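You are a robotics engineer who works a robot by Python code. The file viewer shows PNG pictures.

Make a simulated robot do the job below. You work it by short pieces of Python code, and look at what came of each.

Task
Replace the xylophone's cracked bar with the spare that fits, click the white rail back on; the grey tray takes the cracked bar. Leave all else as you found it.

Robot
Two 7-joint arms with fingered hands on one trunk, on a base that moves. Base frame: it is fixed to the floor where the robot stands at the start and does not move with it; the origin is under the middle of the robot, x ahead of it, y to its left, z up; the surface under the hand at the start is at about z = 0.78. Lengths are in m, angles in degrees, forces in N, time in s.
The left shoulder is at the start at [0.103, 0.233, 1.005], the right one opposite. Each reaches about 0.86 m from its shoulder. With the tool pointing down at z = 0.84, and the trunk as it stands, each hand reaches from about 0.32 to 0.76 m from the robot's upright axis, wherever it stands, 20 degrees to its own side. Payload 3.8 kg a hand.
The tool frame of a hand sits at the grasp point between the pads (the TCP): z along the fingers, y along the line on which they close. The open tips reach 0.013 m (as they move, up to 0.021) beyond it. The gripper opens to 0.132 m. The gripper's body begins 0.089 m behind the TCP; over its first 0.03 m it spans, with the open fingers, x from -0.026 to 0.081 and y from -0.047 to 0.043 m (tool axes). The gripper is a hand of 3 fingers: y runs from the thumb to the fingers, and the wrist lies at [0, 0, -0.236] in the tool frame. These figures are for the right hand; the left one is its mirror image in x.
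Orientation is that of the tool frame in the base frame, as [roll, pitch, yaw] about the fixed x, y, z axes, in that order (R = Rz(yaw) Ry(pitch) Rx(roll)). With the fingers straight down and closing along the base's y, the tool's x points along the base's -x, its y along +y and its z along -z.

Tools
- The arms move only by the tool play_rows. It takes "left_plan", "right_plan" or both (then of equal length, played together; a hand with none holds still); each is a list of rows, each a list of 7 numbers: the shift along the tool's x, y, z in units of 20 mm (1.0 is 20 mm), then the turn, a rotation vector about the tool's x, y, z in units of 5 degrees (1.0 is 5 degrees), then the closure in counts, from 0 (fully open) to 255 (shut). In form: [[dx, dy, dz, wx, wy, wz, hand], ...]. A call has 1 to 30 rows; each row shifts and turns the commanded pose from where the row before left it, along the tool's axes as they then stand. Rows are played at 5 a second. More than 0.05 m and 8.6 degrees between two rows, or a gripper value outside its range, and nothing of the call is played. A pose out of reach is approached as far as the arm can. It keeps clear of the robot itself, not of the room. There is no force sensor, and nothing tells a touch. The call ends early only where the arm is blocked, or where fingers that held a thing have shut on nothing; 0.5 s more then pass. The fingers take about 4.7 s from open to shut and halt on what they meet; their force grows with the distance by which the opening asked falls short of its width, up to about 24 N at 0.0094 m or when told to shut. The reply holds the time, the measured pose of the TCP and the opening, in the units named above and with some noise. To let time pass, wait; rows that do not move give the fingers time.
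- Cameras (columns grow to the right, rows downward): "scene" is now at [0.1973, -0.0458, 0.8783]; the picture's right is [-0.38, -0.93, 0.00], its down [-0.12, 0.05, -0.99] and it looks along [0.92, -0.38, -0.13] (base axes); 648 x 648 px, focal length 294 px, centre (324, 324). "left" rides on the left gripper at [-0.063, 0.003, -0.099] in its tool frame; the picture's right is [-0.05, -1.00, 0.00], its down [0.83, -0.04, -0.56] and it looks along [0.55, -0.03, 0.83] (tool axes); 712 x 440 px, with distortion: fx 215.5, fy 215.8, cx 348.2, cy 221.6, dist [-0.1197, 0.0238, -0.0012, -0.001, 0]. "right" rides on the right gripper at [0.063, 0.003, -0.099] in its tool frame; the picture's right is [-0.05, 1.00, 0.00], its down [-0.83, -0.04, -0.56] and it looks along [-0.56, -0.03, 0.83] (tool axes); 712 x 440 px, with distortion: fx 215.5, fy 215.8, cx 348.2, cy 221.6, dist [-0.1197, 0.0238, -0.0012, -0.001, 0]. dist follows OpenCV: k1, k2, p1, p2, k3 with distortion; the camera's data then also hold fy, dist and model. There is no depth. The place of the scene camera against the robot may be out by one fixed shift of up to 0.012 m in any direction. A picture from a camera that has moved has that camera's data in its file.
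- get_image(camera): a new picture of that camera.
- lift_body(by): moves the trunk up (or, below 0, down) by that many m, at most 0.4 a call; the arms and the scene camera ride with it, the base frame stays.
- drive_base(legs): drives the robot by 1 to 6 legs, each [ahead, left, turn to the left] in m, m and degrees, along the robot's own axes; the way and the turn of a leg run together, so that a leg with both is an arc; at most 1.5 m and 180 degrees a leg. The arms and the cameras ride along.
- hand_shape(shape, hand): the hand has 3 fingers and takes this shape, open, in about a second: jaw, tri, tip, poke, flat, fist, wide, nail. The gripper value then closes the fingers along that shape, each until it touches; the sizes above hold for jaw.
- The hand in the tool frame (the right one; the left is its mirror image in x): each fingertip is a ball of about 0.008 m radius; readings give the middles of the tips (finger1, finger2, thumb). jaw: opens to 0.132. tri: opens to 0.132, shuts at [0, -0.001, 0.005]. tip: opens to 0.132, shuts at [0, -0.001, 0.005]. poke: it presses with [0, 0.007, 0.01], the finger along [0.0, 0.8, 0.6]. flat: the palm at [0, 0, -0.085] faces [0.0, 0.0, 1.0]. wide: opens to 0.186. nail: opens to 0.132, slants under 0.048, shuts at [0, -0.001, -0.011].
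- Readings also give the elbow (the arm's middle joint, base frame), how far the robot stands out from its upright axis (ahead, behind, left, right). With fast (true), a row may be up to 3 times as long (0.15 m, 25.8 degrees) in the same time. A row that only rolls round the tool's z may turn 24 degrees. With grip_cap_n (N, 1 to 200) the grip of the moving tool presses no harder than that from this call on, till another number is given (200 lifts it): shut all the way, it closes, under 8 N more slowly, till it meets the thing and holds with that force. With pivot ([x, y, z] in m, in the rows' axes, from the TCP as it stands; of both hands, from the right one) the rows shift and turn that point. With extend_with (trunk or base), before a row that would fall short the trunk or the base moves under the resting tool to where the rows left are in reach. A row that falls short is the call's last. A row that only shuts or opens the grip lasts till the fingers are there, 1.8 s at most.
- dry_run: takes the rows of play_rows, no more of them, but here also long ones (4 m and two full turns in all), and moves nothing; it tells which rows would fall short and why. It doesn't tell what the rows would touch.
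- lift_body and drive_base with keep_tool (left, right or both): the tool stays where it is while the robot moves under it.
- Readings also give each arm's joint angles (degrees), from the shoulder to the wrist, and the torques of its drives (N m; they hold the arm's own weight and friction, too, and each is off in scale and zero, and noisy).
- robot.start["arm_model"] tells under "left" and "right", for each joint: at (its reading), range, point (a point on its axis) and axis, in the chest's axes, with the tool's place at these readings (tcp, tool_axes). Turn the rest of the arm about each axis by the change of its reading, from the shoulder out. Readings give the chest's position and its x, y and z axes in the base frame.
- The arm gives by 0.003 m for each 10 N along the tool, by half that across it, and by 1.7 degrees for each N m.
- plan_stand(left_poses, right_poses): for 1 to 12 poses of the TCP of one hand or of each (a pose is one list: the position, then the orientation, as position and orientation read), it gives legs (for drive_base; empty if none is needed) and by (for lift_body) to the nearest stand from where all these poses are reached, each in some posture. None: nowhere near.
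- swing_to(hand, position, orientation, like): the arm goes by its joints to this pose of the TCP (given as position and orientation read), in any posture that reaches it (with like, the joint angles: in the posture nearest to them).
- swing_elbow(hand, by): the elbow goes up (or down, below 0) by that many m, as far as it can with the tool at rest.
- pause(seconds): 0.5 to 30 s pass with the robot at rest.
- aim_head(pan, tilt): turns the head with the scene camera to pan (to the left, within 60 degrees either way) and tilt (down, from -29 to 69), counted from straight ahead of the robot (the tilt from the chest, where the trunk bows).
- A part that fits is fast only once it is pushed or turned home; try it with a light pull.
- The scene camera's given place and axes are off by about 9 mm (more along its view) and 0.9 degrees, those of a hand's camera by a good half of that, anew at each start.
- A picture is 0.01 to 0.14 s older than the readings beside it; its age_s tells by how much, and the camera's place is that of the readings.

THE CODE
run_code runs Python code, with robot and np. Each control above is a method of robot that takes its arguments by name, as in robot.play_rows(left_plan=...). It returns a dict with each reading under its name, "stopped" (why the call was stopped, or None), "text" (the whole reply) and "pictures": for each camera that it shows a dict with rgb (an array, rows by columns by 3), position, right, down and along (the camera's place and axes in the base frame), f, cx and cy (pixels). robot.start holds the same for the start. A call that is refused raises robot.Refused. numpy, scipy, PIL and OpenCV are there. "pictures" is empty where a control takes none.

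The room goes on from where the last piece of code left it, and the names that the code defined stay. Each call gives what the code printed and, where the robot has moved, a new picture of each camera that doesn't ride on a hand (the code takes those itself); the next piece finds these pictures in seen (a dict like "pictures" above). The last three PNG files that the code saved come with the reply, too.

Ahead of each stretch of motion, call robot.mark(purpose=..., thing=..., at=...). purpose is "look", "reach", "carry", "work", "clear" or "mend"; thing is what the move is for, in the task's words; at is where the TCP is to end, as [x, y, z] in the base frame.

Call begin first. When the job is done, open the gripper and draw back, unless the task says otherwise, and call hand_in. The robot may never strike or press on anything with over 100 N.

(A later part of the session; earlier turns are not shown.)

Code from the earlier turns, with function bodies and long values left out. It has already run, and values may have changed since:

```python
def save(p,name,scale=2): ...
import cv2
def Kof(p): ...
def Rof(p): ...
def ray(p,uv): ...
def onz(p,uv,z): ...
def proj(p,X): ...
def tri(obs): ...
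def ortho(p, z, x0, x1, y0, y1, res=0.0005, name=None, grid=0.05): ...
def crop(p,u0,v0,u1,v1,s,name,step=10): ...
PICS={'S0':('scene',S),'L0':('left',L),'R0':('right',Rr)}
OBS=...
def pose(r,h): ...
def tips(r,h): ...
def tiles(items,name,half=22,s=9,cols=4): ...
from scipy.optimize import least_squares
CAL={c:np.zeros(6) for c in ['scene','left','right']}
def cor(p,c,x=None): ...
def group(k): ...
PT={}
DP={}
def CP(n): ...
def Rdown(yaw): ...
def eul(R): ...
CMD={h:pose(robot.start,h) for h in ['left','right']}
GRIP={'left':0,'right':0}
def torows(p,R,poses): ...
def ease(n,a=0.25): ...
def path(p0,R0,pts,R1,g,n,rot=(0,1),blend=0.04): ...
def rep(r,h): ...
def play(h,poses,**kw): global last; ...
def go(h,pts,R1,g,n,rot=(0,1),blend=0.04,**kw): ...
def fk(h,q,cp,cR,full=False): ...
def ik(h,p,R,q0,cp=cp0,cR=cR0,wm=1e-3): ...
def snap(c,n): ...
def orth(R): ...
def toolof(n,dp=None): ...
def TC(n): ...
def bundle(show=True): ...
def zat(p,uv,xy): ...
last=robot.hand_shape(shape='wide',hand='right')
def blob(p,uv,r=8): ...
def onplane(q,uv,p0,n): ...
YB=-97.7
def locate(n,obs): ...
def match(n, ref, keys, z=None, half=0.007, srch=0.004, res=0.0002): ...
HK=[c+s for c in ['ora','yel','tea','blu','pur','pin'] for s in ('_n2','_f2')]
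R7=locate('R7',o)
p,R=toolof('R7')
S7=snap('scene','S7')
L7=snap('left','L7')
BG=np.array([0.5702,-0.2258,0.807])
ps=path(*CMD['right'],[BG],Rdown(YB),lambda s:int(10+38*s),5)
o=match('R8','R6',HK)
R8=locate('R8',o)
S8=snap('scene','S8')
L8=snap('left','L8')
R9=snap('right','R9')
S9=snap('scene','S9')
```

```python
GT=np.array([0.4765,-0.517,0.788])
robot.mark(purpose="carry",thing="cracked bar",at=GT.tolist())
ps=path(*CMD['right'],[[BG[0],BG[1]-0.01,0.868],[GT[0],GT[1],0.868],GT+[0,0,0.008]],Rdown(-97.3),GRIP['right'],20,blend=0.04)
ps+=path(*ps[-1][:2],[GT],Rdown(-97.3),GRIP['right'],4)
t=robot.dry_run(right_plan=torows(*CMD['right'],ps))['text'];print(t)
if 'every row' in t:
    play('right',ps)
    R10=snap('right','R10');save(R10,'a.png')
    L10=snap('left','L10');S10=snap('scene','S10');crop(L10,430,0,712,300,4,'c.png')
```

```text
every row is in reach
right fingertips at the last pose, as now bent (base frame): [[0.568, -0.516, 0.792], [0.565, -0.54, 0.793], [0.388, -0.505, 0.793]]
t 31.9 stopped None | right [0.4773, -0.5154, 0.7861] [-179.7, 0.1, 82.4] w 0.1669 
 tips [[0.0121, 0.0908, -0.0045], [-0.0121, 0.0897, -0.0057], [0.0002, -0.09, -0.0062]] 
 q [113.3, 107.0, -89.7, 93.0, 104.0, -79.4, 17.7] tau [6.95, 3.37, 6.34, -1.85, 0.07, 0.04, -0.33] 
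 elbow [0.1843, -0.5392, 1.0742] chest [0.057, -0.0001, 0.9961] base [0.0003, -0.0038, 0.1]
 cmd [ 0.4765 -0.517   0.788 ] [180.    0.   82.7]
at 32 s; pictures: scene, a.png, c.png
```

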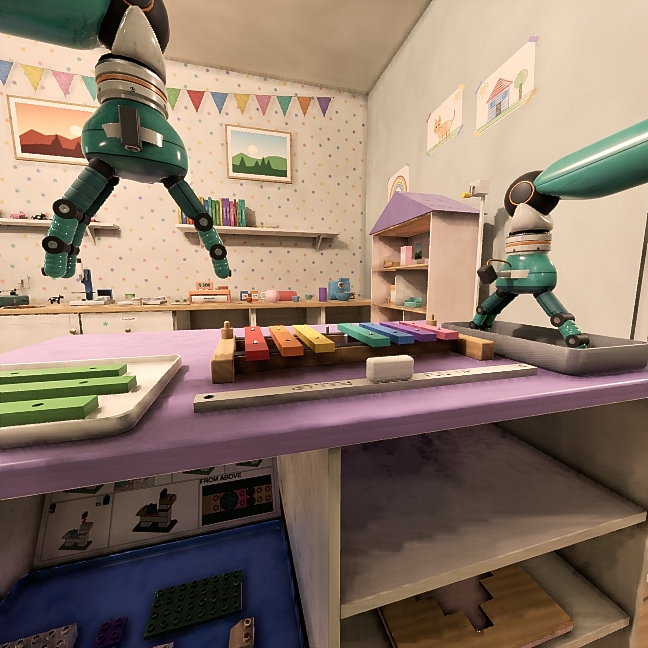

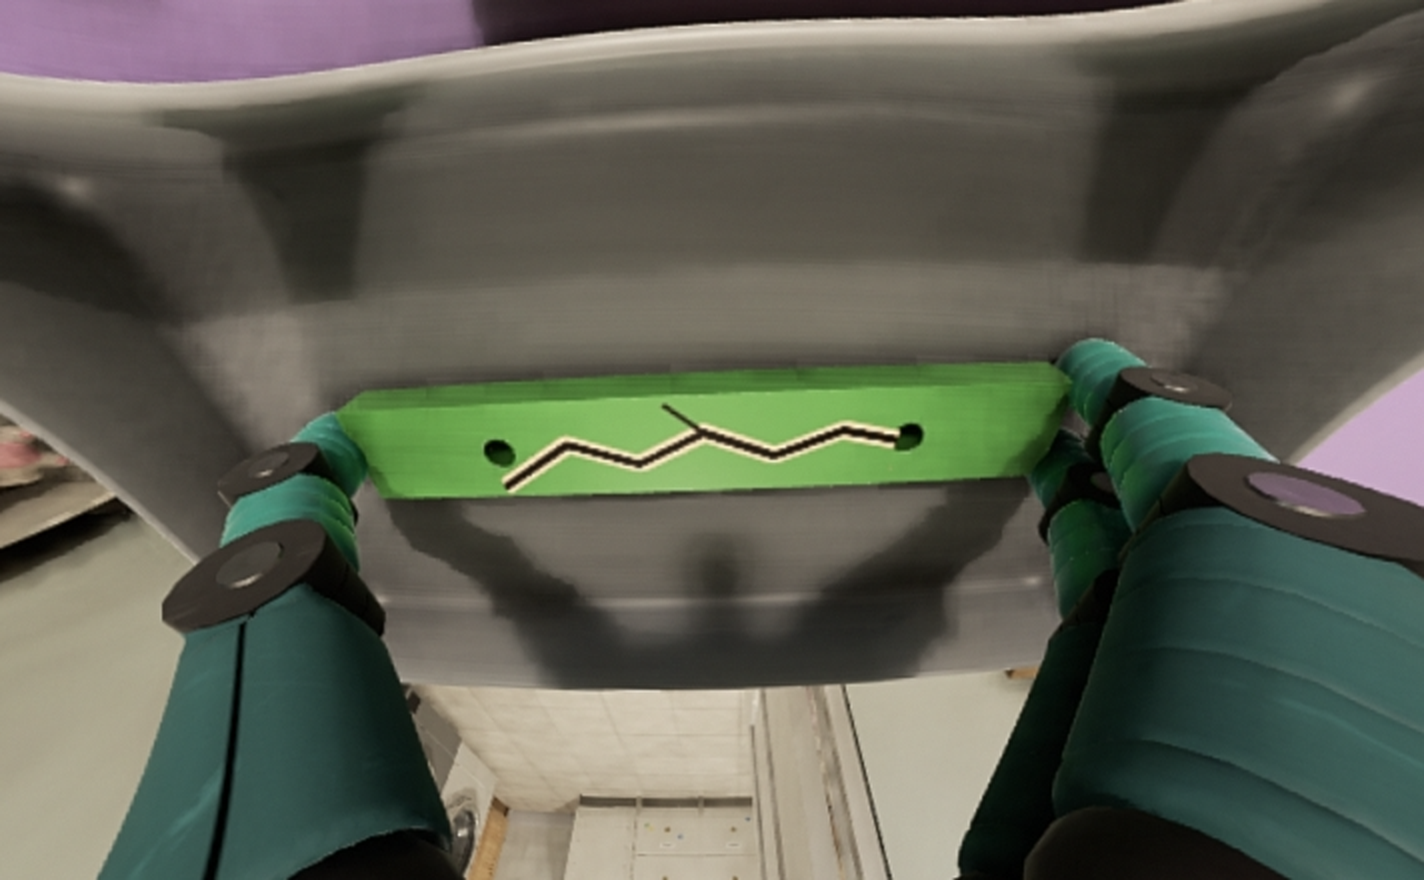

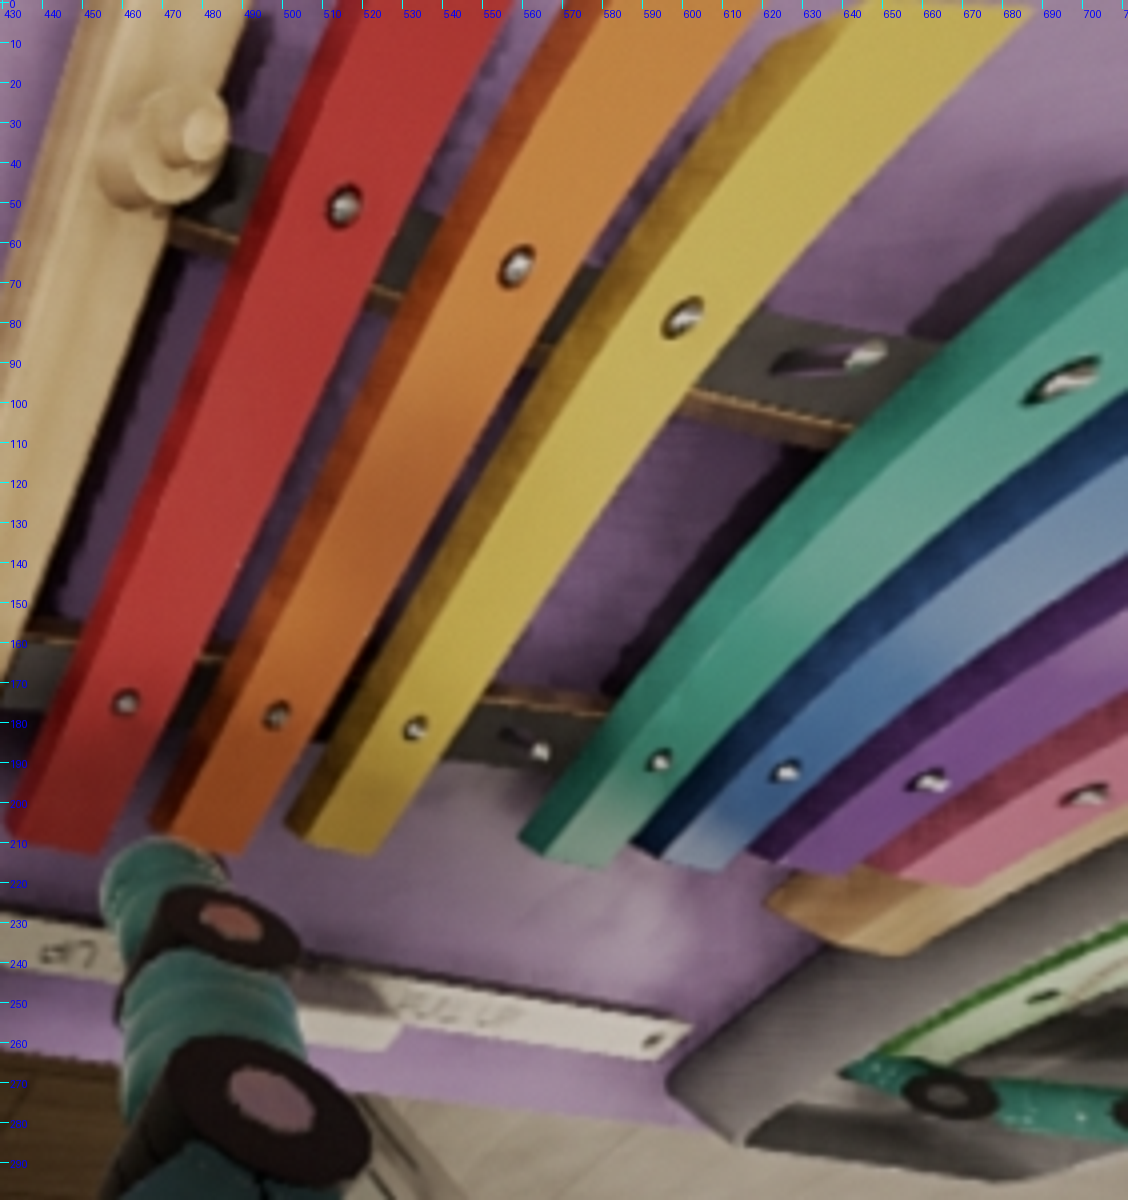

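```python
Lc=CP('L6')
ortho(Lc,0.781,0.15,0.70,-0.05,0.85,0.0008,'a.png',grid=0.1)
crop(Lc,0,120,200,350,5,'b.png')
for uv in ((75,258),(0,285),(140,280),(105,305),(110,215),(30,10),(130,205)): print(uv,onz(Lc,uv,0.781),ray(Lc,uv))
for k in ['sC_nr','sC_fr','sC_nl','sC_fl','sC_r','sC_l']: print(k,PT[k])
crop(CP('R0'),520,0,712,300,4,'c.png')
```

```text
(75, 258) [0.3331 0.4892 0.781 ] [-0.4446  0.8051 -0.3925]
(0, 285) [0.2495 0.6804 0.781 ] [-0.4404  0.8481 -0.2946]
(140, 280) [0.2872 0.3876 0.781 ] [-0.5747  0.6953 -0.4316]
(105, 305) [0.1882 0.5299 0.781 ] [-0.5848  0.74   -0.3323]
(110, 215) [0.4309 0.3584 0.781 ] [-0.3685  0.771  -0.5193]
(30, 10) [0.6371 0.287  0.781 ] [ 0.1178  0.7564 -0.6435]
(130, 205) [0.4499 0.3138 0.781 ] [-0.3586  0.7382 -0.5714]
sC_nr [0.4457 0.056  0.7939]
sC_fr [0.4704 0.0531 0.794 ]
sC_nl [0.4689 0.2196 0.7939]
sC_fl [0.4928 0.2158 0.7939]
sC_r [0.463  0.0912 0.7941]
sC_l [0.4764 0.1819 0.7939]
at 32 s; pictures: a.png, b.png, c.png
```

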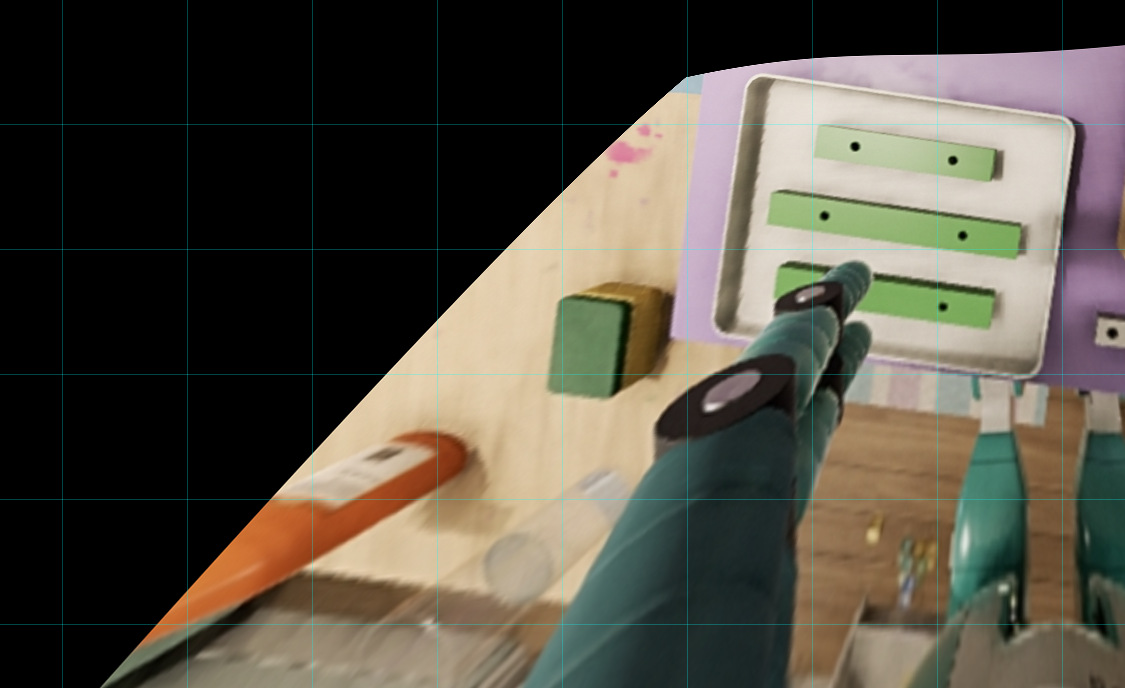

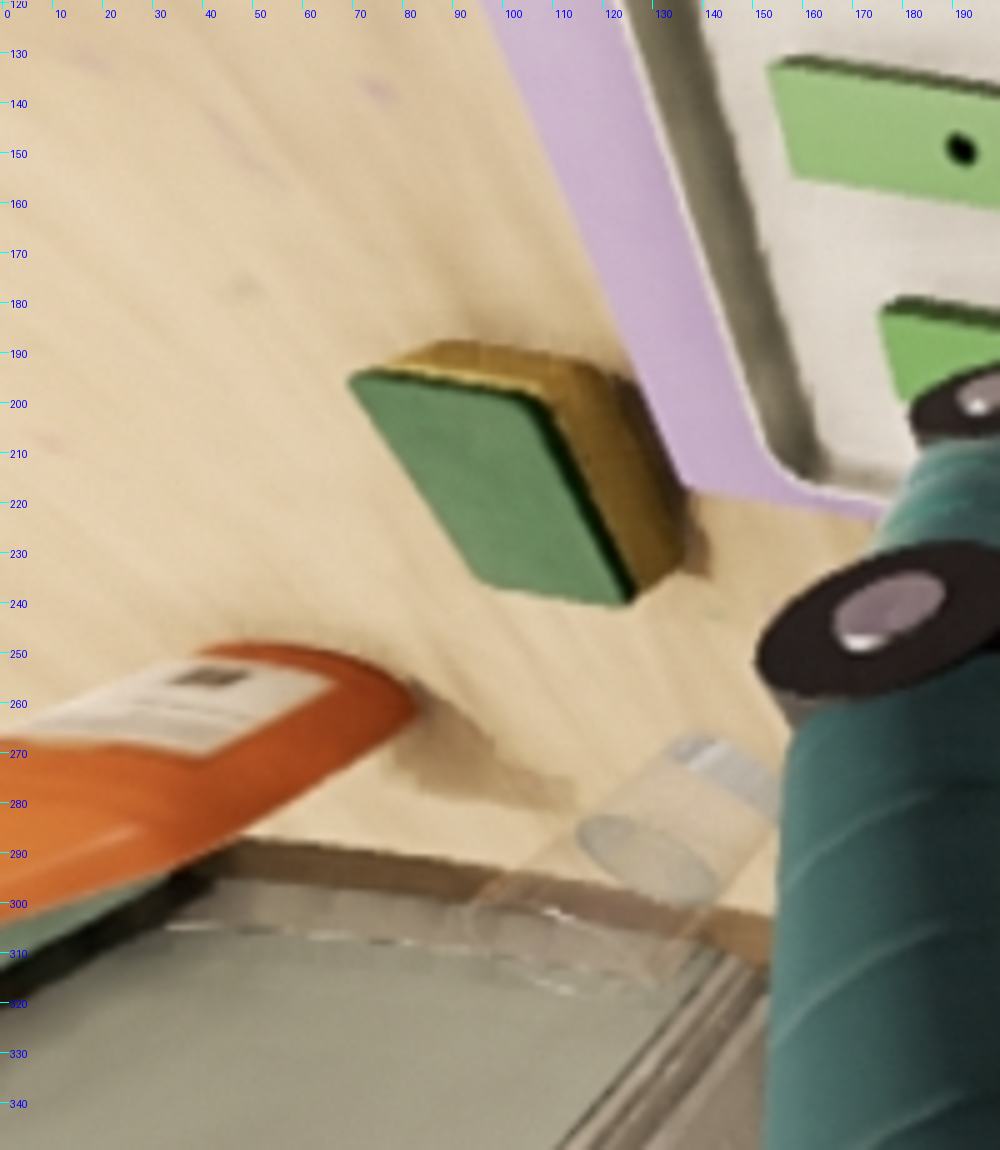

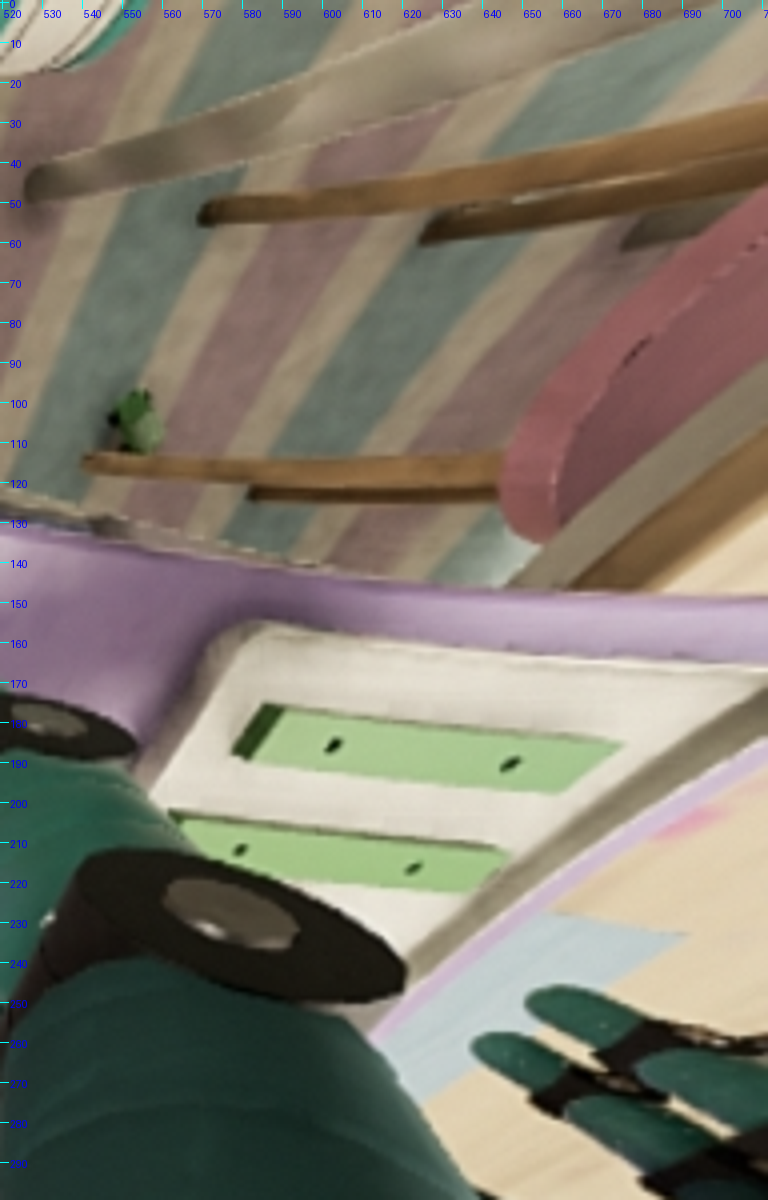

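```python
def play2(pl,pr,dry=False,**kw):
    global last
    a=dict(left_plan=torows(*CMD['left'],pl),right_plan=torows(*CMD['right'],pr))
    if dry: return robot.dry_run(**a)['text']
    last=robot.play_rows(**a,**kw)
    for h,ps in (('left',pl),('right',pr)):
        CMD[h]=ps[-1][:2];GRIP[h]=ps[-1][2];rep(last,h);print(' cmd',CMD[h][0],eul(CMD[h][1]))
    if last['stopped']: print(last['text'])
SP=np.array([0.470,0.1363,0.845]);YS=-8.0
pr=path(*CMD['right'],[[GT[0],GT[1],0.875],[0.50,-0.2,0.885],[SP[0],SP[1]-0.02,0.87],SP],Rdown(YS),lambda s:10 if s<0.08 else 0,28,rot=(0.12,0.92),blend=0.04)
pl=path(*CMD['left'],[[0.56,0.37,0.94]],CMD['left'][1],0,20);pl+=[pl[-1]]*8
print(np.abs(np.array(torows(*CMD['right'],pr))).max(0))
t=play2(pl+[pl[-1]],pr+[(np.array([0.470,0.1363,0.788]),Rdown(YS),0)],dry=True);print(t)
if 'every row' in t:
    robot.mark(purpose="clear",thing="cracked bar",at=GT.tolist())
    play('right',[(*CMD['right'],10)])
    robot.mark(purpose="reach",thing="spare that fits",at=[0.470,0.1363,0.788])
    play2(pl,pr)
    R11=snap('right','R11');save(R11,'a.png');L11=snap('left','L11');save(L11,'b.png',1.5)
```

```text
[ 1.6005  1.4319  1.2157  0.      0.      0.9736 10.    ]
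every row is in reach
left fingertips at the last pose, as now bent (base frame): [[0.572, 0.443, 0.935], [0.548, 0.443, 0.935], [0.561, 0.294, 0.936]]
right fingertips at the last pose, as now bent (base frame): [[0.472, 0.227, 0.792], [0.496, 0.224, 0.792], [0.459, 0.047, 0.793]]
t 33.2 stopped None | right [0.4772, -0.5154, 0.7861] [-179.7, 0.1, 82.4] w 0.1781 
 tips [[0.0122, 0.0967, -0.01], [-0.0121, 0.098, -0.0101], [-0.0003, -0.098, -0.0117]] 
 q [113.3, 107.0, -89.7, 93.0, 104.0, -79.4, 17.7] tau [7.41, 2.51, 6.5, -2.24, 0.13, -0.02, -0.41] 
 elbow [0.1843, -0.5392, 1.0742] chest [0.0569, -0.0001, 0.996] base [0.0003, -0.0038, 0.1]
 cmd [ 0.4765 -0.517   0.788 ] [180.    0.   82.7]
t 39.2 stopped None | left [0.5599, 0.3679, 0.9419] [179.9, 0.0, -179.9] w 0.1323 
 tips [[-0.0118, 0.0743, 0.005], [0.0121, 0.0737, 0.0046], [0.0003, -0.0756, 0.0038]] 
 q [122.1, 83.6, -65.0, 81.8, -79.7, 108.6, -60.9] tau [12.8, 2.36, 4.51, -1.43, -0.13, -0.06, 0.02] 
 elbow [0.3011, 0.4772, 1.0777] chest [0.0578, -0.002, 0.9958] base [0.0003, -0.0038, 0.1]
 cmd [0.56 0.37 0.94] [ 179.9    0.  -179.8]
t 39.2 stopped None | right [0.4711, 0.1373, 0.844] [-179.8, -0.2, 172.1] w 0.1853 
 tips [[0.0117, 0.1017, -0.0129], [-0.0121, 0.1027, -0.0131], [-0.0003, -0.1016, -0.0154]] 
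 q [135.2, 20.9, -78.0, 75.3, 101.9, -91.2, 1.7] tau [16.48, 3.45, 6.67, -1.47, 0.08, 0.02, -0.32] 
 elbow [0.4084, -0.1537, 1.0687] chest [0.0578, -0.002, 0.9958] base [0.0003, -0.0038, 0.1]
 cmd [0.47   0.1363 0.845 ] [180.   0. 172.]
at 39 s; pictures: scene, a.png, b.png
```

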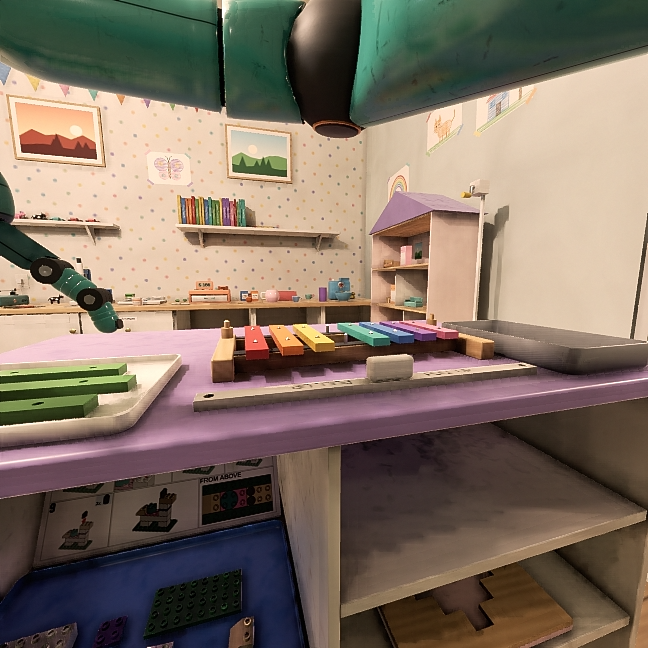

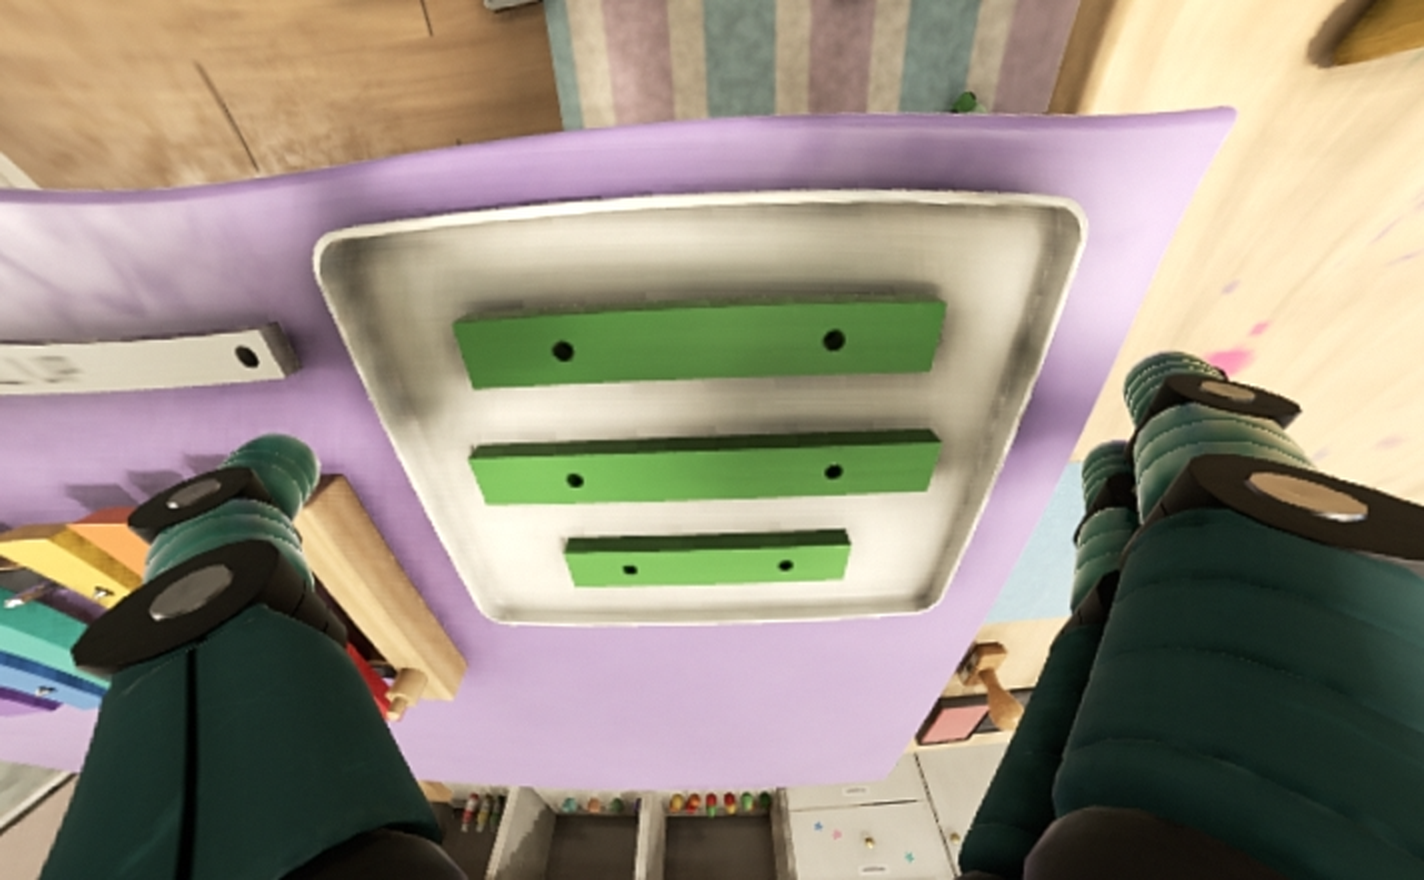

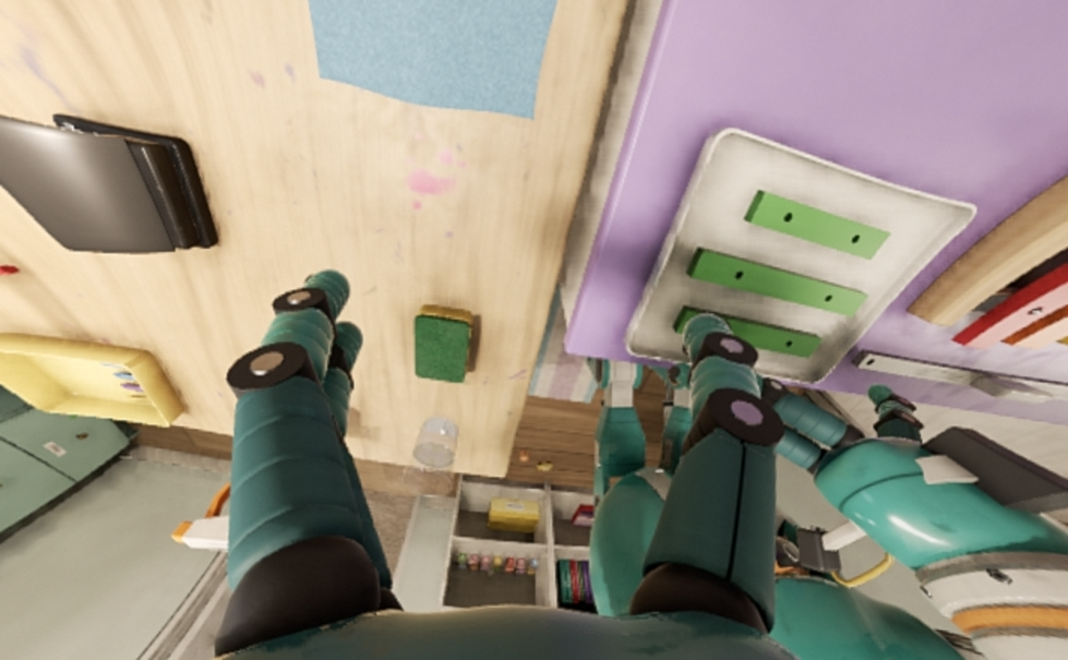

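```python
hs=dict(sC_r=(281.2,175.2),sC_l=(416.6,169.8),sB_r=(287.3,240),sB_l=(416.5,235.6),sA_r=(314.5,284.3),sA_l=(392.4,282.4))
for k,v in hs.items(): OBS[k]['R11']=blob(R11,v,8 if 'C' in k else 6);print(k,np.round(OBS[k]['R11'],2))
cs=dict(sC_nr=(226.3,161.3),sC_fr=(236.3,193.8),sC_nl=(472.8,151.3),sC_fl=(465,184.8))
for k,v in cs.items(): OBS[k]['R11']=v
for k,v in dict(sA_l=(525,144.6),sA_r=(570.3,158.8),sB_l=(492.6,182.8),sB_r=(552.4,198.4),sC_r=(525.8,228.3)).items(): OBS[k]['L11']=blob(L11,v,4)
tiles([(R11,OBS[k]['R11'],[OBS[k]['R11']]) for k in list(hs)+list(cs)],'a.png',half=12,s=12,cols=5)
bundle(False)
p,R=toolof('R11');print(p,eul(R))
for k in ['sC_r','sC_l']+list(cs): print(k,PT[k],R.T@(PT[k]-p))
d=PT['sC_l']-PT['sC_r'];print(np.linalg.norm(d),np.degrees(np.arctan2(d[0],d[1])),np.linalg.norm(PT['gre_f2']-PT['gre_n2']))
Sc=CP('S0')
print(zat(Sc,(83,406.3),PT['sC_nr'][:2]),zat(Sc,(84.5,418.7),PT['sC_nr'][:2]),zat(Sc,(127.3,382.5),PT['sB_nr'][:2]),zat(Sc,(128,392.5),PT['sB_nr'][:2]))
```

```text
sC_r [281.14 175.23]
sC_l [416.56 169.84]
sB_r [287.12 239.85]
sB_l [416.37 235.53]
sA_r [314.64 284.49]
sA_l [392.39 282.3 ]
scene [  4.7657  -9.8022 -37.6154] [-0.5899  0.4207  0.2086]
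left [ 1.1447 -2.0903 -4.1043] [ 0.0818 -0.4236 -0.2024]
right [-1.2299  3.4391 16.1901] [ 0.2345  0.052  -0.3783]
planes [0.8186 0.7942 0.8339]
S0 rms 0.22 [0. 0. 0.] []
L0 rms 0.19 [-0.9  0.1  0.2] []
R0 rms 0.24 [0.7 1.3 0.8] []
R1 rms 0.21 [ 0.3 -0.5  0. ] []
R2 rms 0.24 [-0.1 -0.6 -0.5] []
R6 rms 0.08 [ 0.2 -0.   0.4] []
S6 rms 0.07 [-0.  0. -0.] []
L6 rms 0.11 [-0.7 -0.1  0.1] []
R11 rms 0.17 [ 0.  -0.5 -0.7] []
L11 rms 0.13 [-0.2 -0.3 -0.1] []
known S0 [-3.1  0.5]
known S0 [-1.5  1. ]
known S0 [-1.4  0.9]
tip left [-0.  -1.3]
tip left [1.1 0.9]
tip left [1.5 0.7]
tip right [ 0.1 -1.8]
tip right [-1.   0.9]
tip right [-0.4  1.6]
[0.4707 0.1372 0.8437] [-179.8253   -0.2004  172.0974]
sC_r [0.4634 0.0909 0.7944] [ 0.0006 -0.0467  0.0495]
sC_l [0.4764 0.181  0.7942] [0.0002 0.0443 0.0494]
sC_nr [0.4465 0.0562 0.794 ] [ 0.0127 -0.0834  0.0501]
sC_fr [0.4705 0.0529 0.7943] [-0.0116 -0.0834  0.0497]
sC_nl [0.4694 0.2188 0.7942] [0.0123 0.0809 0.0493]
sC_fl [0.4931 0.2155 0.7941] [-0.0117  0.0808  0.0494]
0.09100979391922763 8.172876057003176 0.09091941850438233
[0.4466 0.0559 0.7939] [0.4466 0.0559 0.7833] [0.4992 0.0354 0.7941] [0.4992 0.0356 0.7837]
at 39 s; pictures: a.png
```

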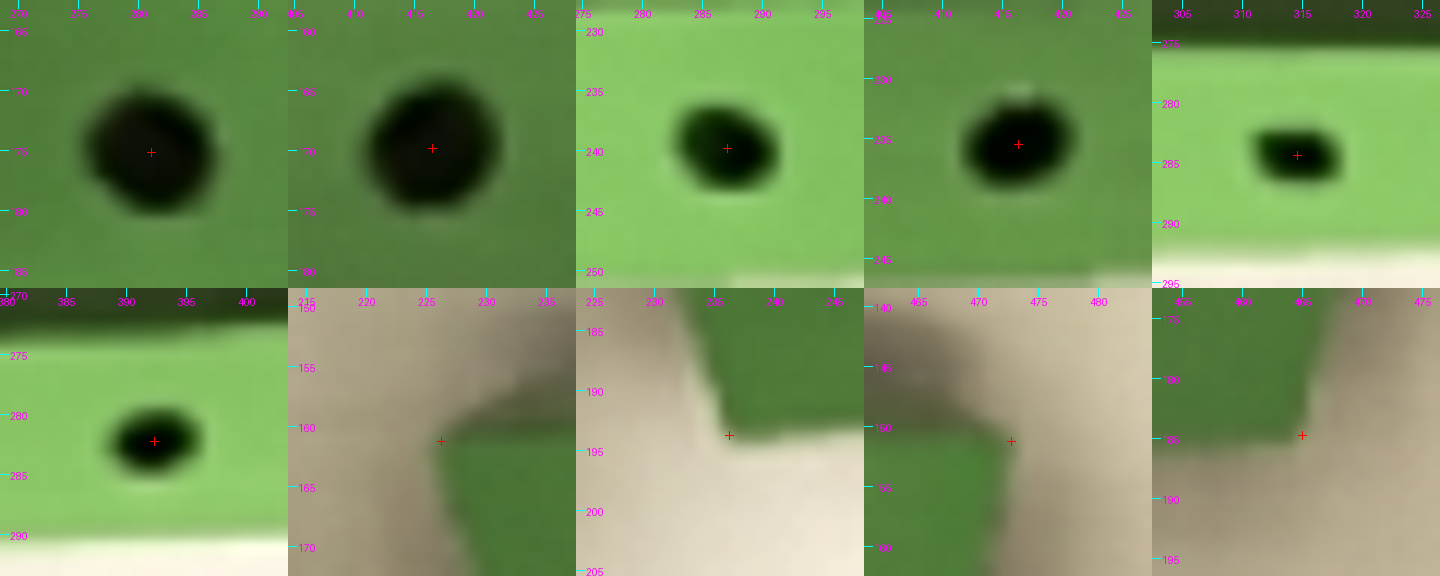

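```python
SG=np.array([0.4694,0.1353,0.788]);YS=-8.25
robot.mark(purpose="reach",thing="spare that fits",at=SG.tolist())
go('right',[SG],Rdown(YS),0,8,rot=(0,.6))
R12=snap('right','R12')
SK=['sA_l','sA_r','sB_l','sB_r']
o=match('R12','R11',SK+['sC_l','sC_r']);R12=locate('R12',o)
p,R=toolof('R12')
m=[R.T@(PT[k]-p) for k in ['sC_r','sC_l']];print(m)
c=np.mean(m,0)
if abs(c[0])<0.0012 and abs(c[1])<0.002 and -0.009<c[2]<-0.0062:
    ps=[(*CMD['right'],g) for g in (16,26,36,46,48,48)]
    play('right',ps,grip_cap_n=10)
R13=snap('right','R13');save(R13,'a.png');S13=snap('scene','S13');crop(S13,0,330,200,460,6,'b.png')
```

```text
t 41.0 stopped None | right [0.4701, 0.1347, 0.7863] [-179.8, -0.2, 171.6] w 0.1853 
 tips [[0.0117, 0.1017, -0.0129], [-0.0121, 0.1027, -0.0131], [-0.0003, -0.1016, -0.0154]] 
 q [130.6, 20.4, -81.5, 77.6, 98.3, -86.2, 3.4] tau [16.31, 3.13, 6.47, -1.33, 0.04, 0.04, -0.31] 
 elbow [0.4171, -0.1566, 1.0357] chest [0.0579, -0.002, 0.9953] base [0.0003, -0.0038, 0.1]
 cmd [0.4694 0.1353 0.788 ] [180.     0.   171.75]
R12 fit rms 0.13 tool [0.4698 0.135  0.7866] [-179.808    -0.1625  171.609 ]
[array([-0.0001, -0.0446, -0.0077]), array([ 0.0002,  0.0464, -0.0078])]
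t 43.8 stopped None | right [0.4697, 0.1337, 0.7879] [-179.9, -0.2, 171.6] w 0.1638 
 tips [[0.0119, 0.0889, -0.0046], [-0.0122, 0.089, -0.0046], [0.0001, -0.0907, -0.0056]] 
 q [130.7, 20.4, -81.4, 77.6, 98.3, -86.2, 3.4] tau [15.36, 3.6, 5.79, -1.47, 0.14, -0.15, -0.35] 
 elbow [0.4192, -0.1583, 1.042] chest [0.0578, -0.002, 0.9953] base [0.0003, -0.0038, 0.1]
 cmd [0.4694 0.1353 0.788 ] [180.     0.   171.75]
at 44 s; pictures: scene, a.png, b.png
```

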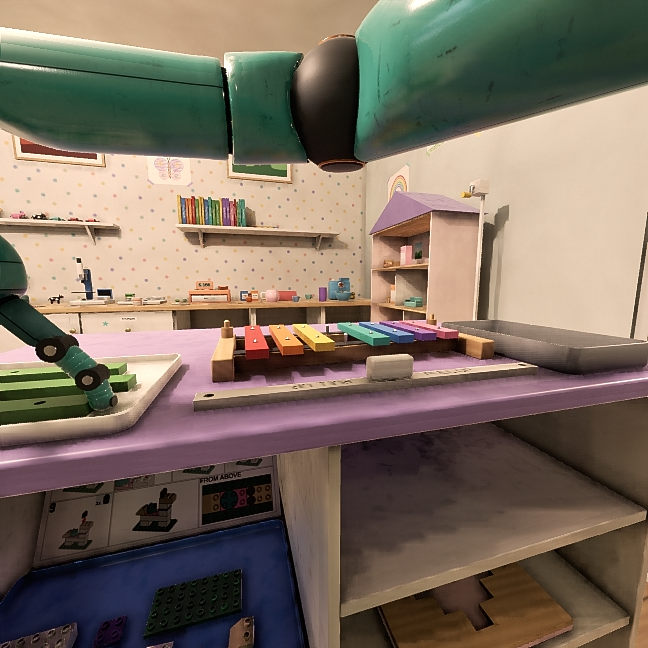

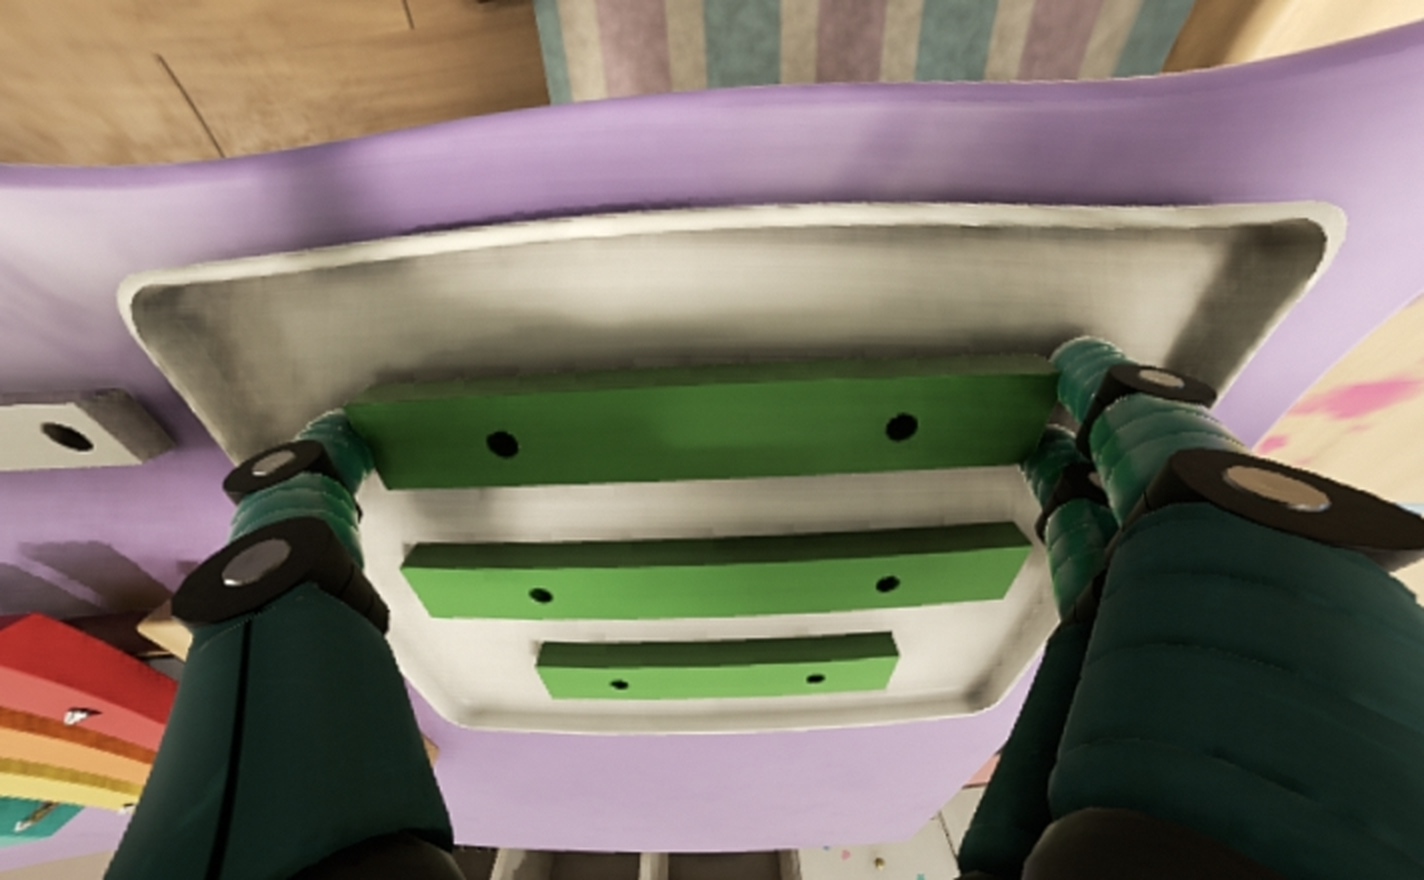

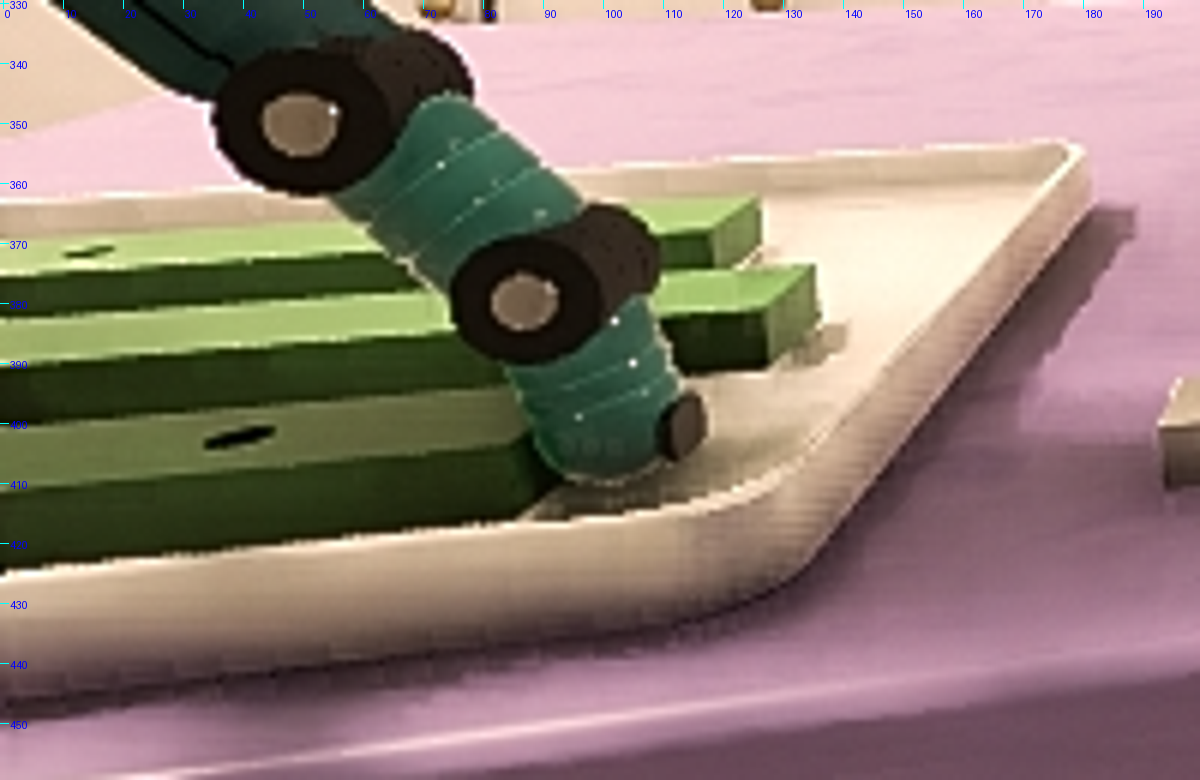

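```python
h0=[blob(R13,(251,221.5),11),blob(R13,(450.5,213),11)];print(np.round(h0,2))
robot.mark(purpose="carry",thing="spare that fits",at=[0.5702,-0.2258,0.811])
go('right',[SG+[0,0,0.025]],None,None,6)
R14=snap('right','R14');h1=[blob(R14,h,11) for h in h0];print(np.round(h1,2));save(R14,'b.png',1)
if np.abs(np.array(h1)-h0).max()<3.5 and last['right_grip_width']>0.16 and R14['rgb'][int(h1[0][1]),int(h1[0][0]),1]<60:
    go('right',[[SG[0],SG[1]-0.005,0.875],[0.5702,-0.2258,0.868]],Rdown(YB),None,22,rot=(0.1,0.97),blend=0.05)
    R15=snap('right','R15');save(R15,'a.png');h2=[blob(R15,h,11) for h in h1];print(np.round(h2,2))
    S15=snap('scene','S15')
```

```text
[[250.91 221.78]
 [450.36 213.34]]
t 45.4 stopped None | right [0.4702, 0.1354, 0.812] [-179.8, -0.2, 171.6] w 0.1639 
 tips [[0.0119, 0.0889, -0.0046], [-0.0124, 0.0892, -0.0043], [0.0001, -0.0907, -0.0056]] 
 q [132.6, 20.6, -79.6, 76.8, 99.8, -88.6, 3.0] tau [16.38, 2.96, 6.72, -2.02, 0.12, -0.07, -0.34] 
 elbow [0.4156, -0.1586, 1.0502] chest [0.0579, -0.002, 0.9953] base [0.0003, -0.0038, 0.1]
 cmd [0.4694 0.1353 0.813 ] [180.     0.   171.75]
[[251.07 221.16]
 [449.71 212.8 ]]
t 50.1 stopped None | right [0.5725, -0.227, 0.8686] [179.8, -0.2, 82.4] w 0.1628 
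 tips [[0.0119, 0.0889, -0.0046], [-0.012, 0.0896, -0.0055], [-0.0003, -0.0905, -0.0049]] 
 q [129.4, 71.5, -83.4, 90.4, 104.5, -91.9, 55.1] tau [14.25, 1.37, 6.73, -2.06, 0.06, -0.09, -0.4] 
 elbow [0.3517, -0.4266, 1.0862] chest [0.0559, 0.0, 0.9954] base [0.0003, -0.0038, 0.1]
 cmd [ 0.5702 -0.2258  0.868 ] [-180.     0.    82.3]
[[251.02 219.96]
 [449.83 212.07]]
at 50 s; pictures: scene, b.png, a.png
```

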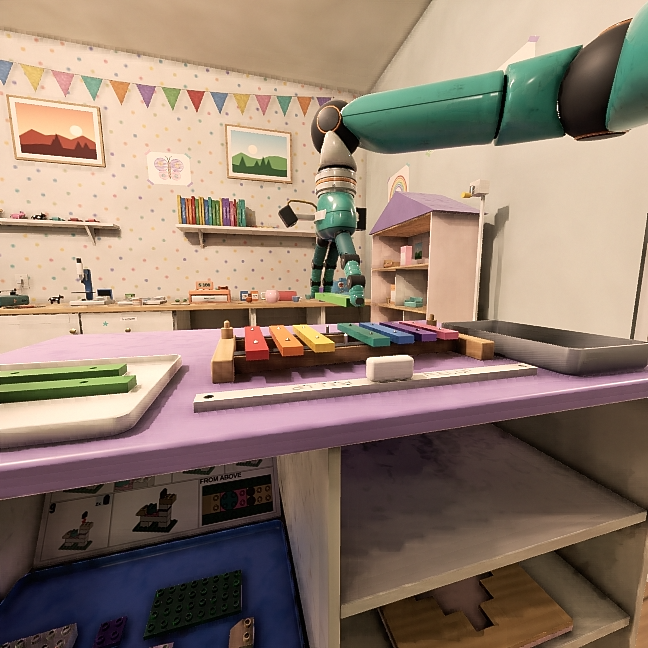

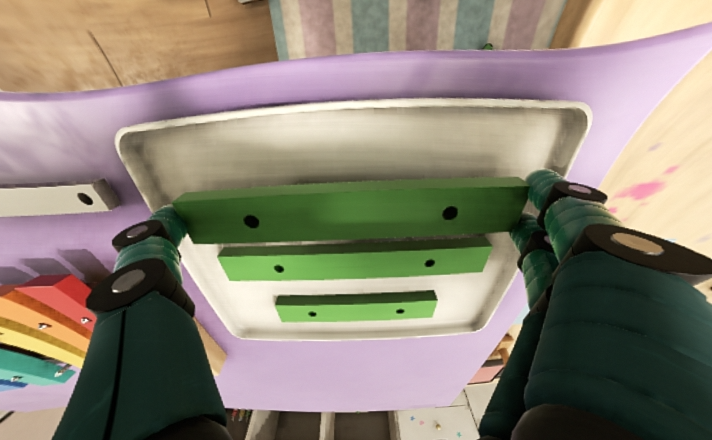

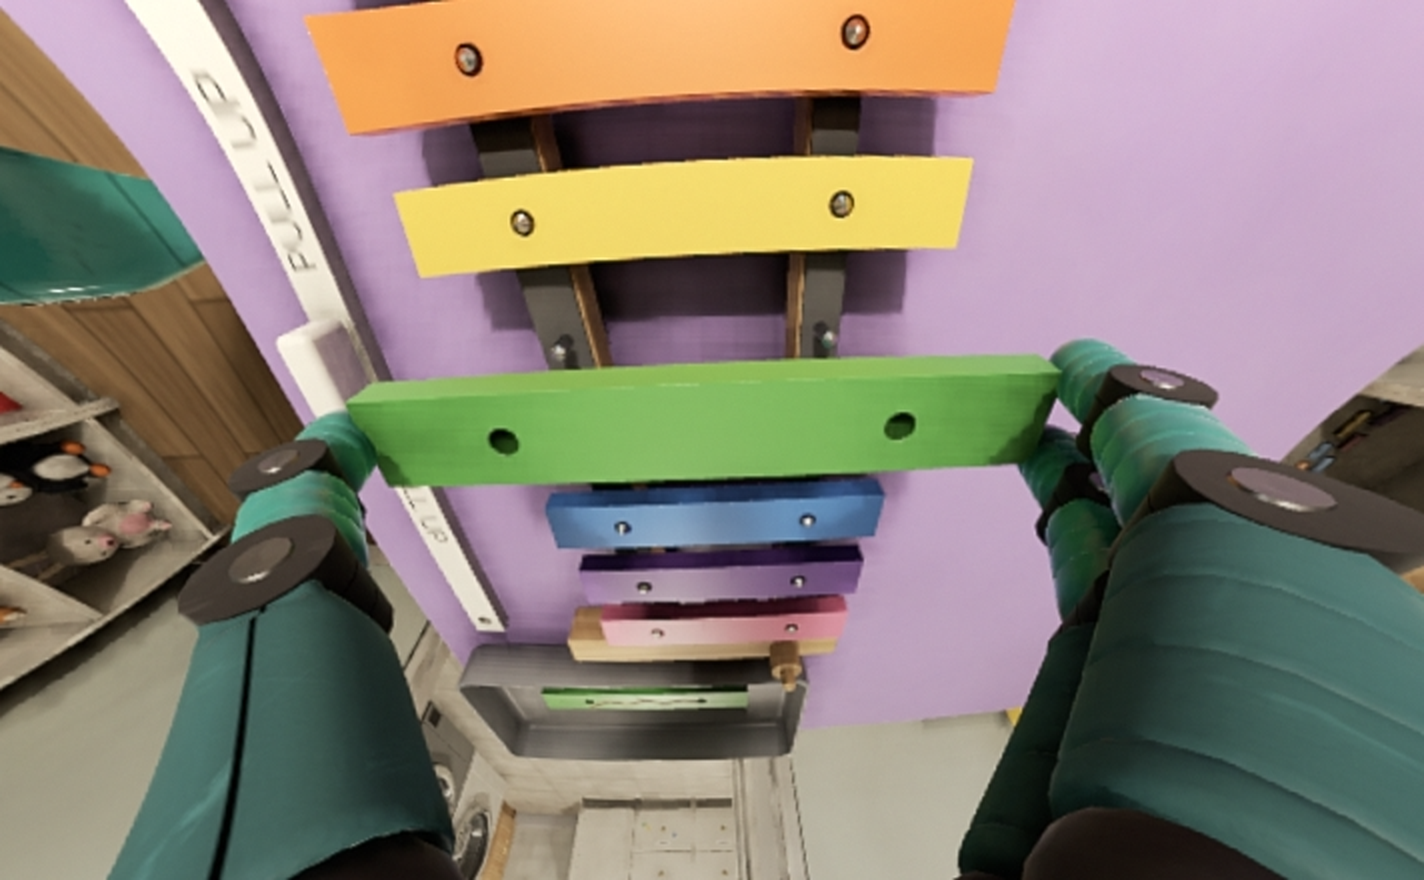

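```python
HK2=[k for k in HK if not k.startswith('tea')]
o=match('R15','R6',HK2);R15=locate('R15',o)
def holec(p,uv,r=12):
    g=np.asarray(p['rgb']).astype(float)[...,1];u,v=int(round(uv[0])),int(round(uv[1]));w=g[v-r:v+r+1,u-r:u+r+1]
    bg=np.median(np.r_[w[0],w[-1],w[:,0],w[:,-1]]);m=np.clip((bg-w)/bg,0.12,0.3)-0.12;yy,xx=np.mgrid[v-r:v+r+1,u-r:u+r+1]
    return np.array(((m*xx).sum()/m.sum(),(m*yy).sum()/m.sum()))
def barinhand(n,hh):
    q=TC(n);hh=[holec(q,h) for h in hh]
    zs=np.linspace(-0.015,0.002,171);d=[np.linalg.norm(np.subtract(*onz(q,np.array(hh),z))) for z in zs]
    z=np.interp(0.091,d,zs);return onz(q,np.array(hh),z),hh
B,hh=barinhand('R15',h2);print(B,hh)
print('cracked',barinhand('R9',[(249.5,226),(454,218.5)])[0]);print('at pick',barinhand('R13',h0)[0])
p,R=toolof('R15')
for k in ('gre_n2','gre_f2'): print(k,PT[k],R.T@(PT[k]-p))
print('holes in base',p+B@R.T)
it=[(R15,h,[h]) for h in hh]
for k in ('gre_n2','gre_f2'):
    it.append((R15,proj(R15,PT[k]),[proj(R15,PT[k]+[0,0,dz]) for dz in (-0.0105,0,0.004)]))
for k in ('gre_n2','gre_f2'):
    it.append((R7,proj(R7,PT[k]),[proj(R7,PT[k]+[0,0,dz]) for dz in (0,0.004)]))
tiles(it,'a.png',half=14,s=14,cols=4)
```

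```text
R15 fit rms 0.19 tool [ 0.5718 -0.2273  0.8679] [179.74     0.04    82.4079]
[[ 0.0002 -0.0463 -0.006 ]
 [ 0.0003  0.0447 -0.006 ]] [array([251.2611, 220.2836]), array([449.5887, 212.5166])]
cracked [[-0.001  -0.0458 -0.0095]
 [-0.0007  0.0452 -0.0095]]
at pick [[-0.0001 -0.0463 -0.0068]
 [ 0.0003  0.0447 -0.0068]]
gre_n2 [ 0.5244 -0.2199  0.8187] [ 0.001  -0.0482  0.0489]
gre_f2 [ 0.6145 -0.232   0.8188] [0.001  0.0427 0.0493]
holes in base [[ 0.5259 -0.2209  0.8736]
 [ 0.6161 -0.2329  0.874 ]]
at 50 s; pictures: a.png
```

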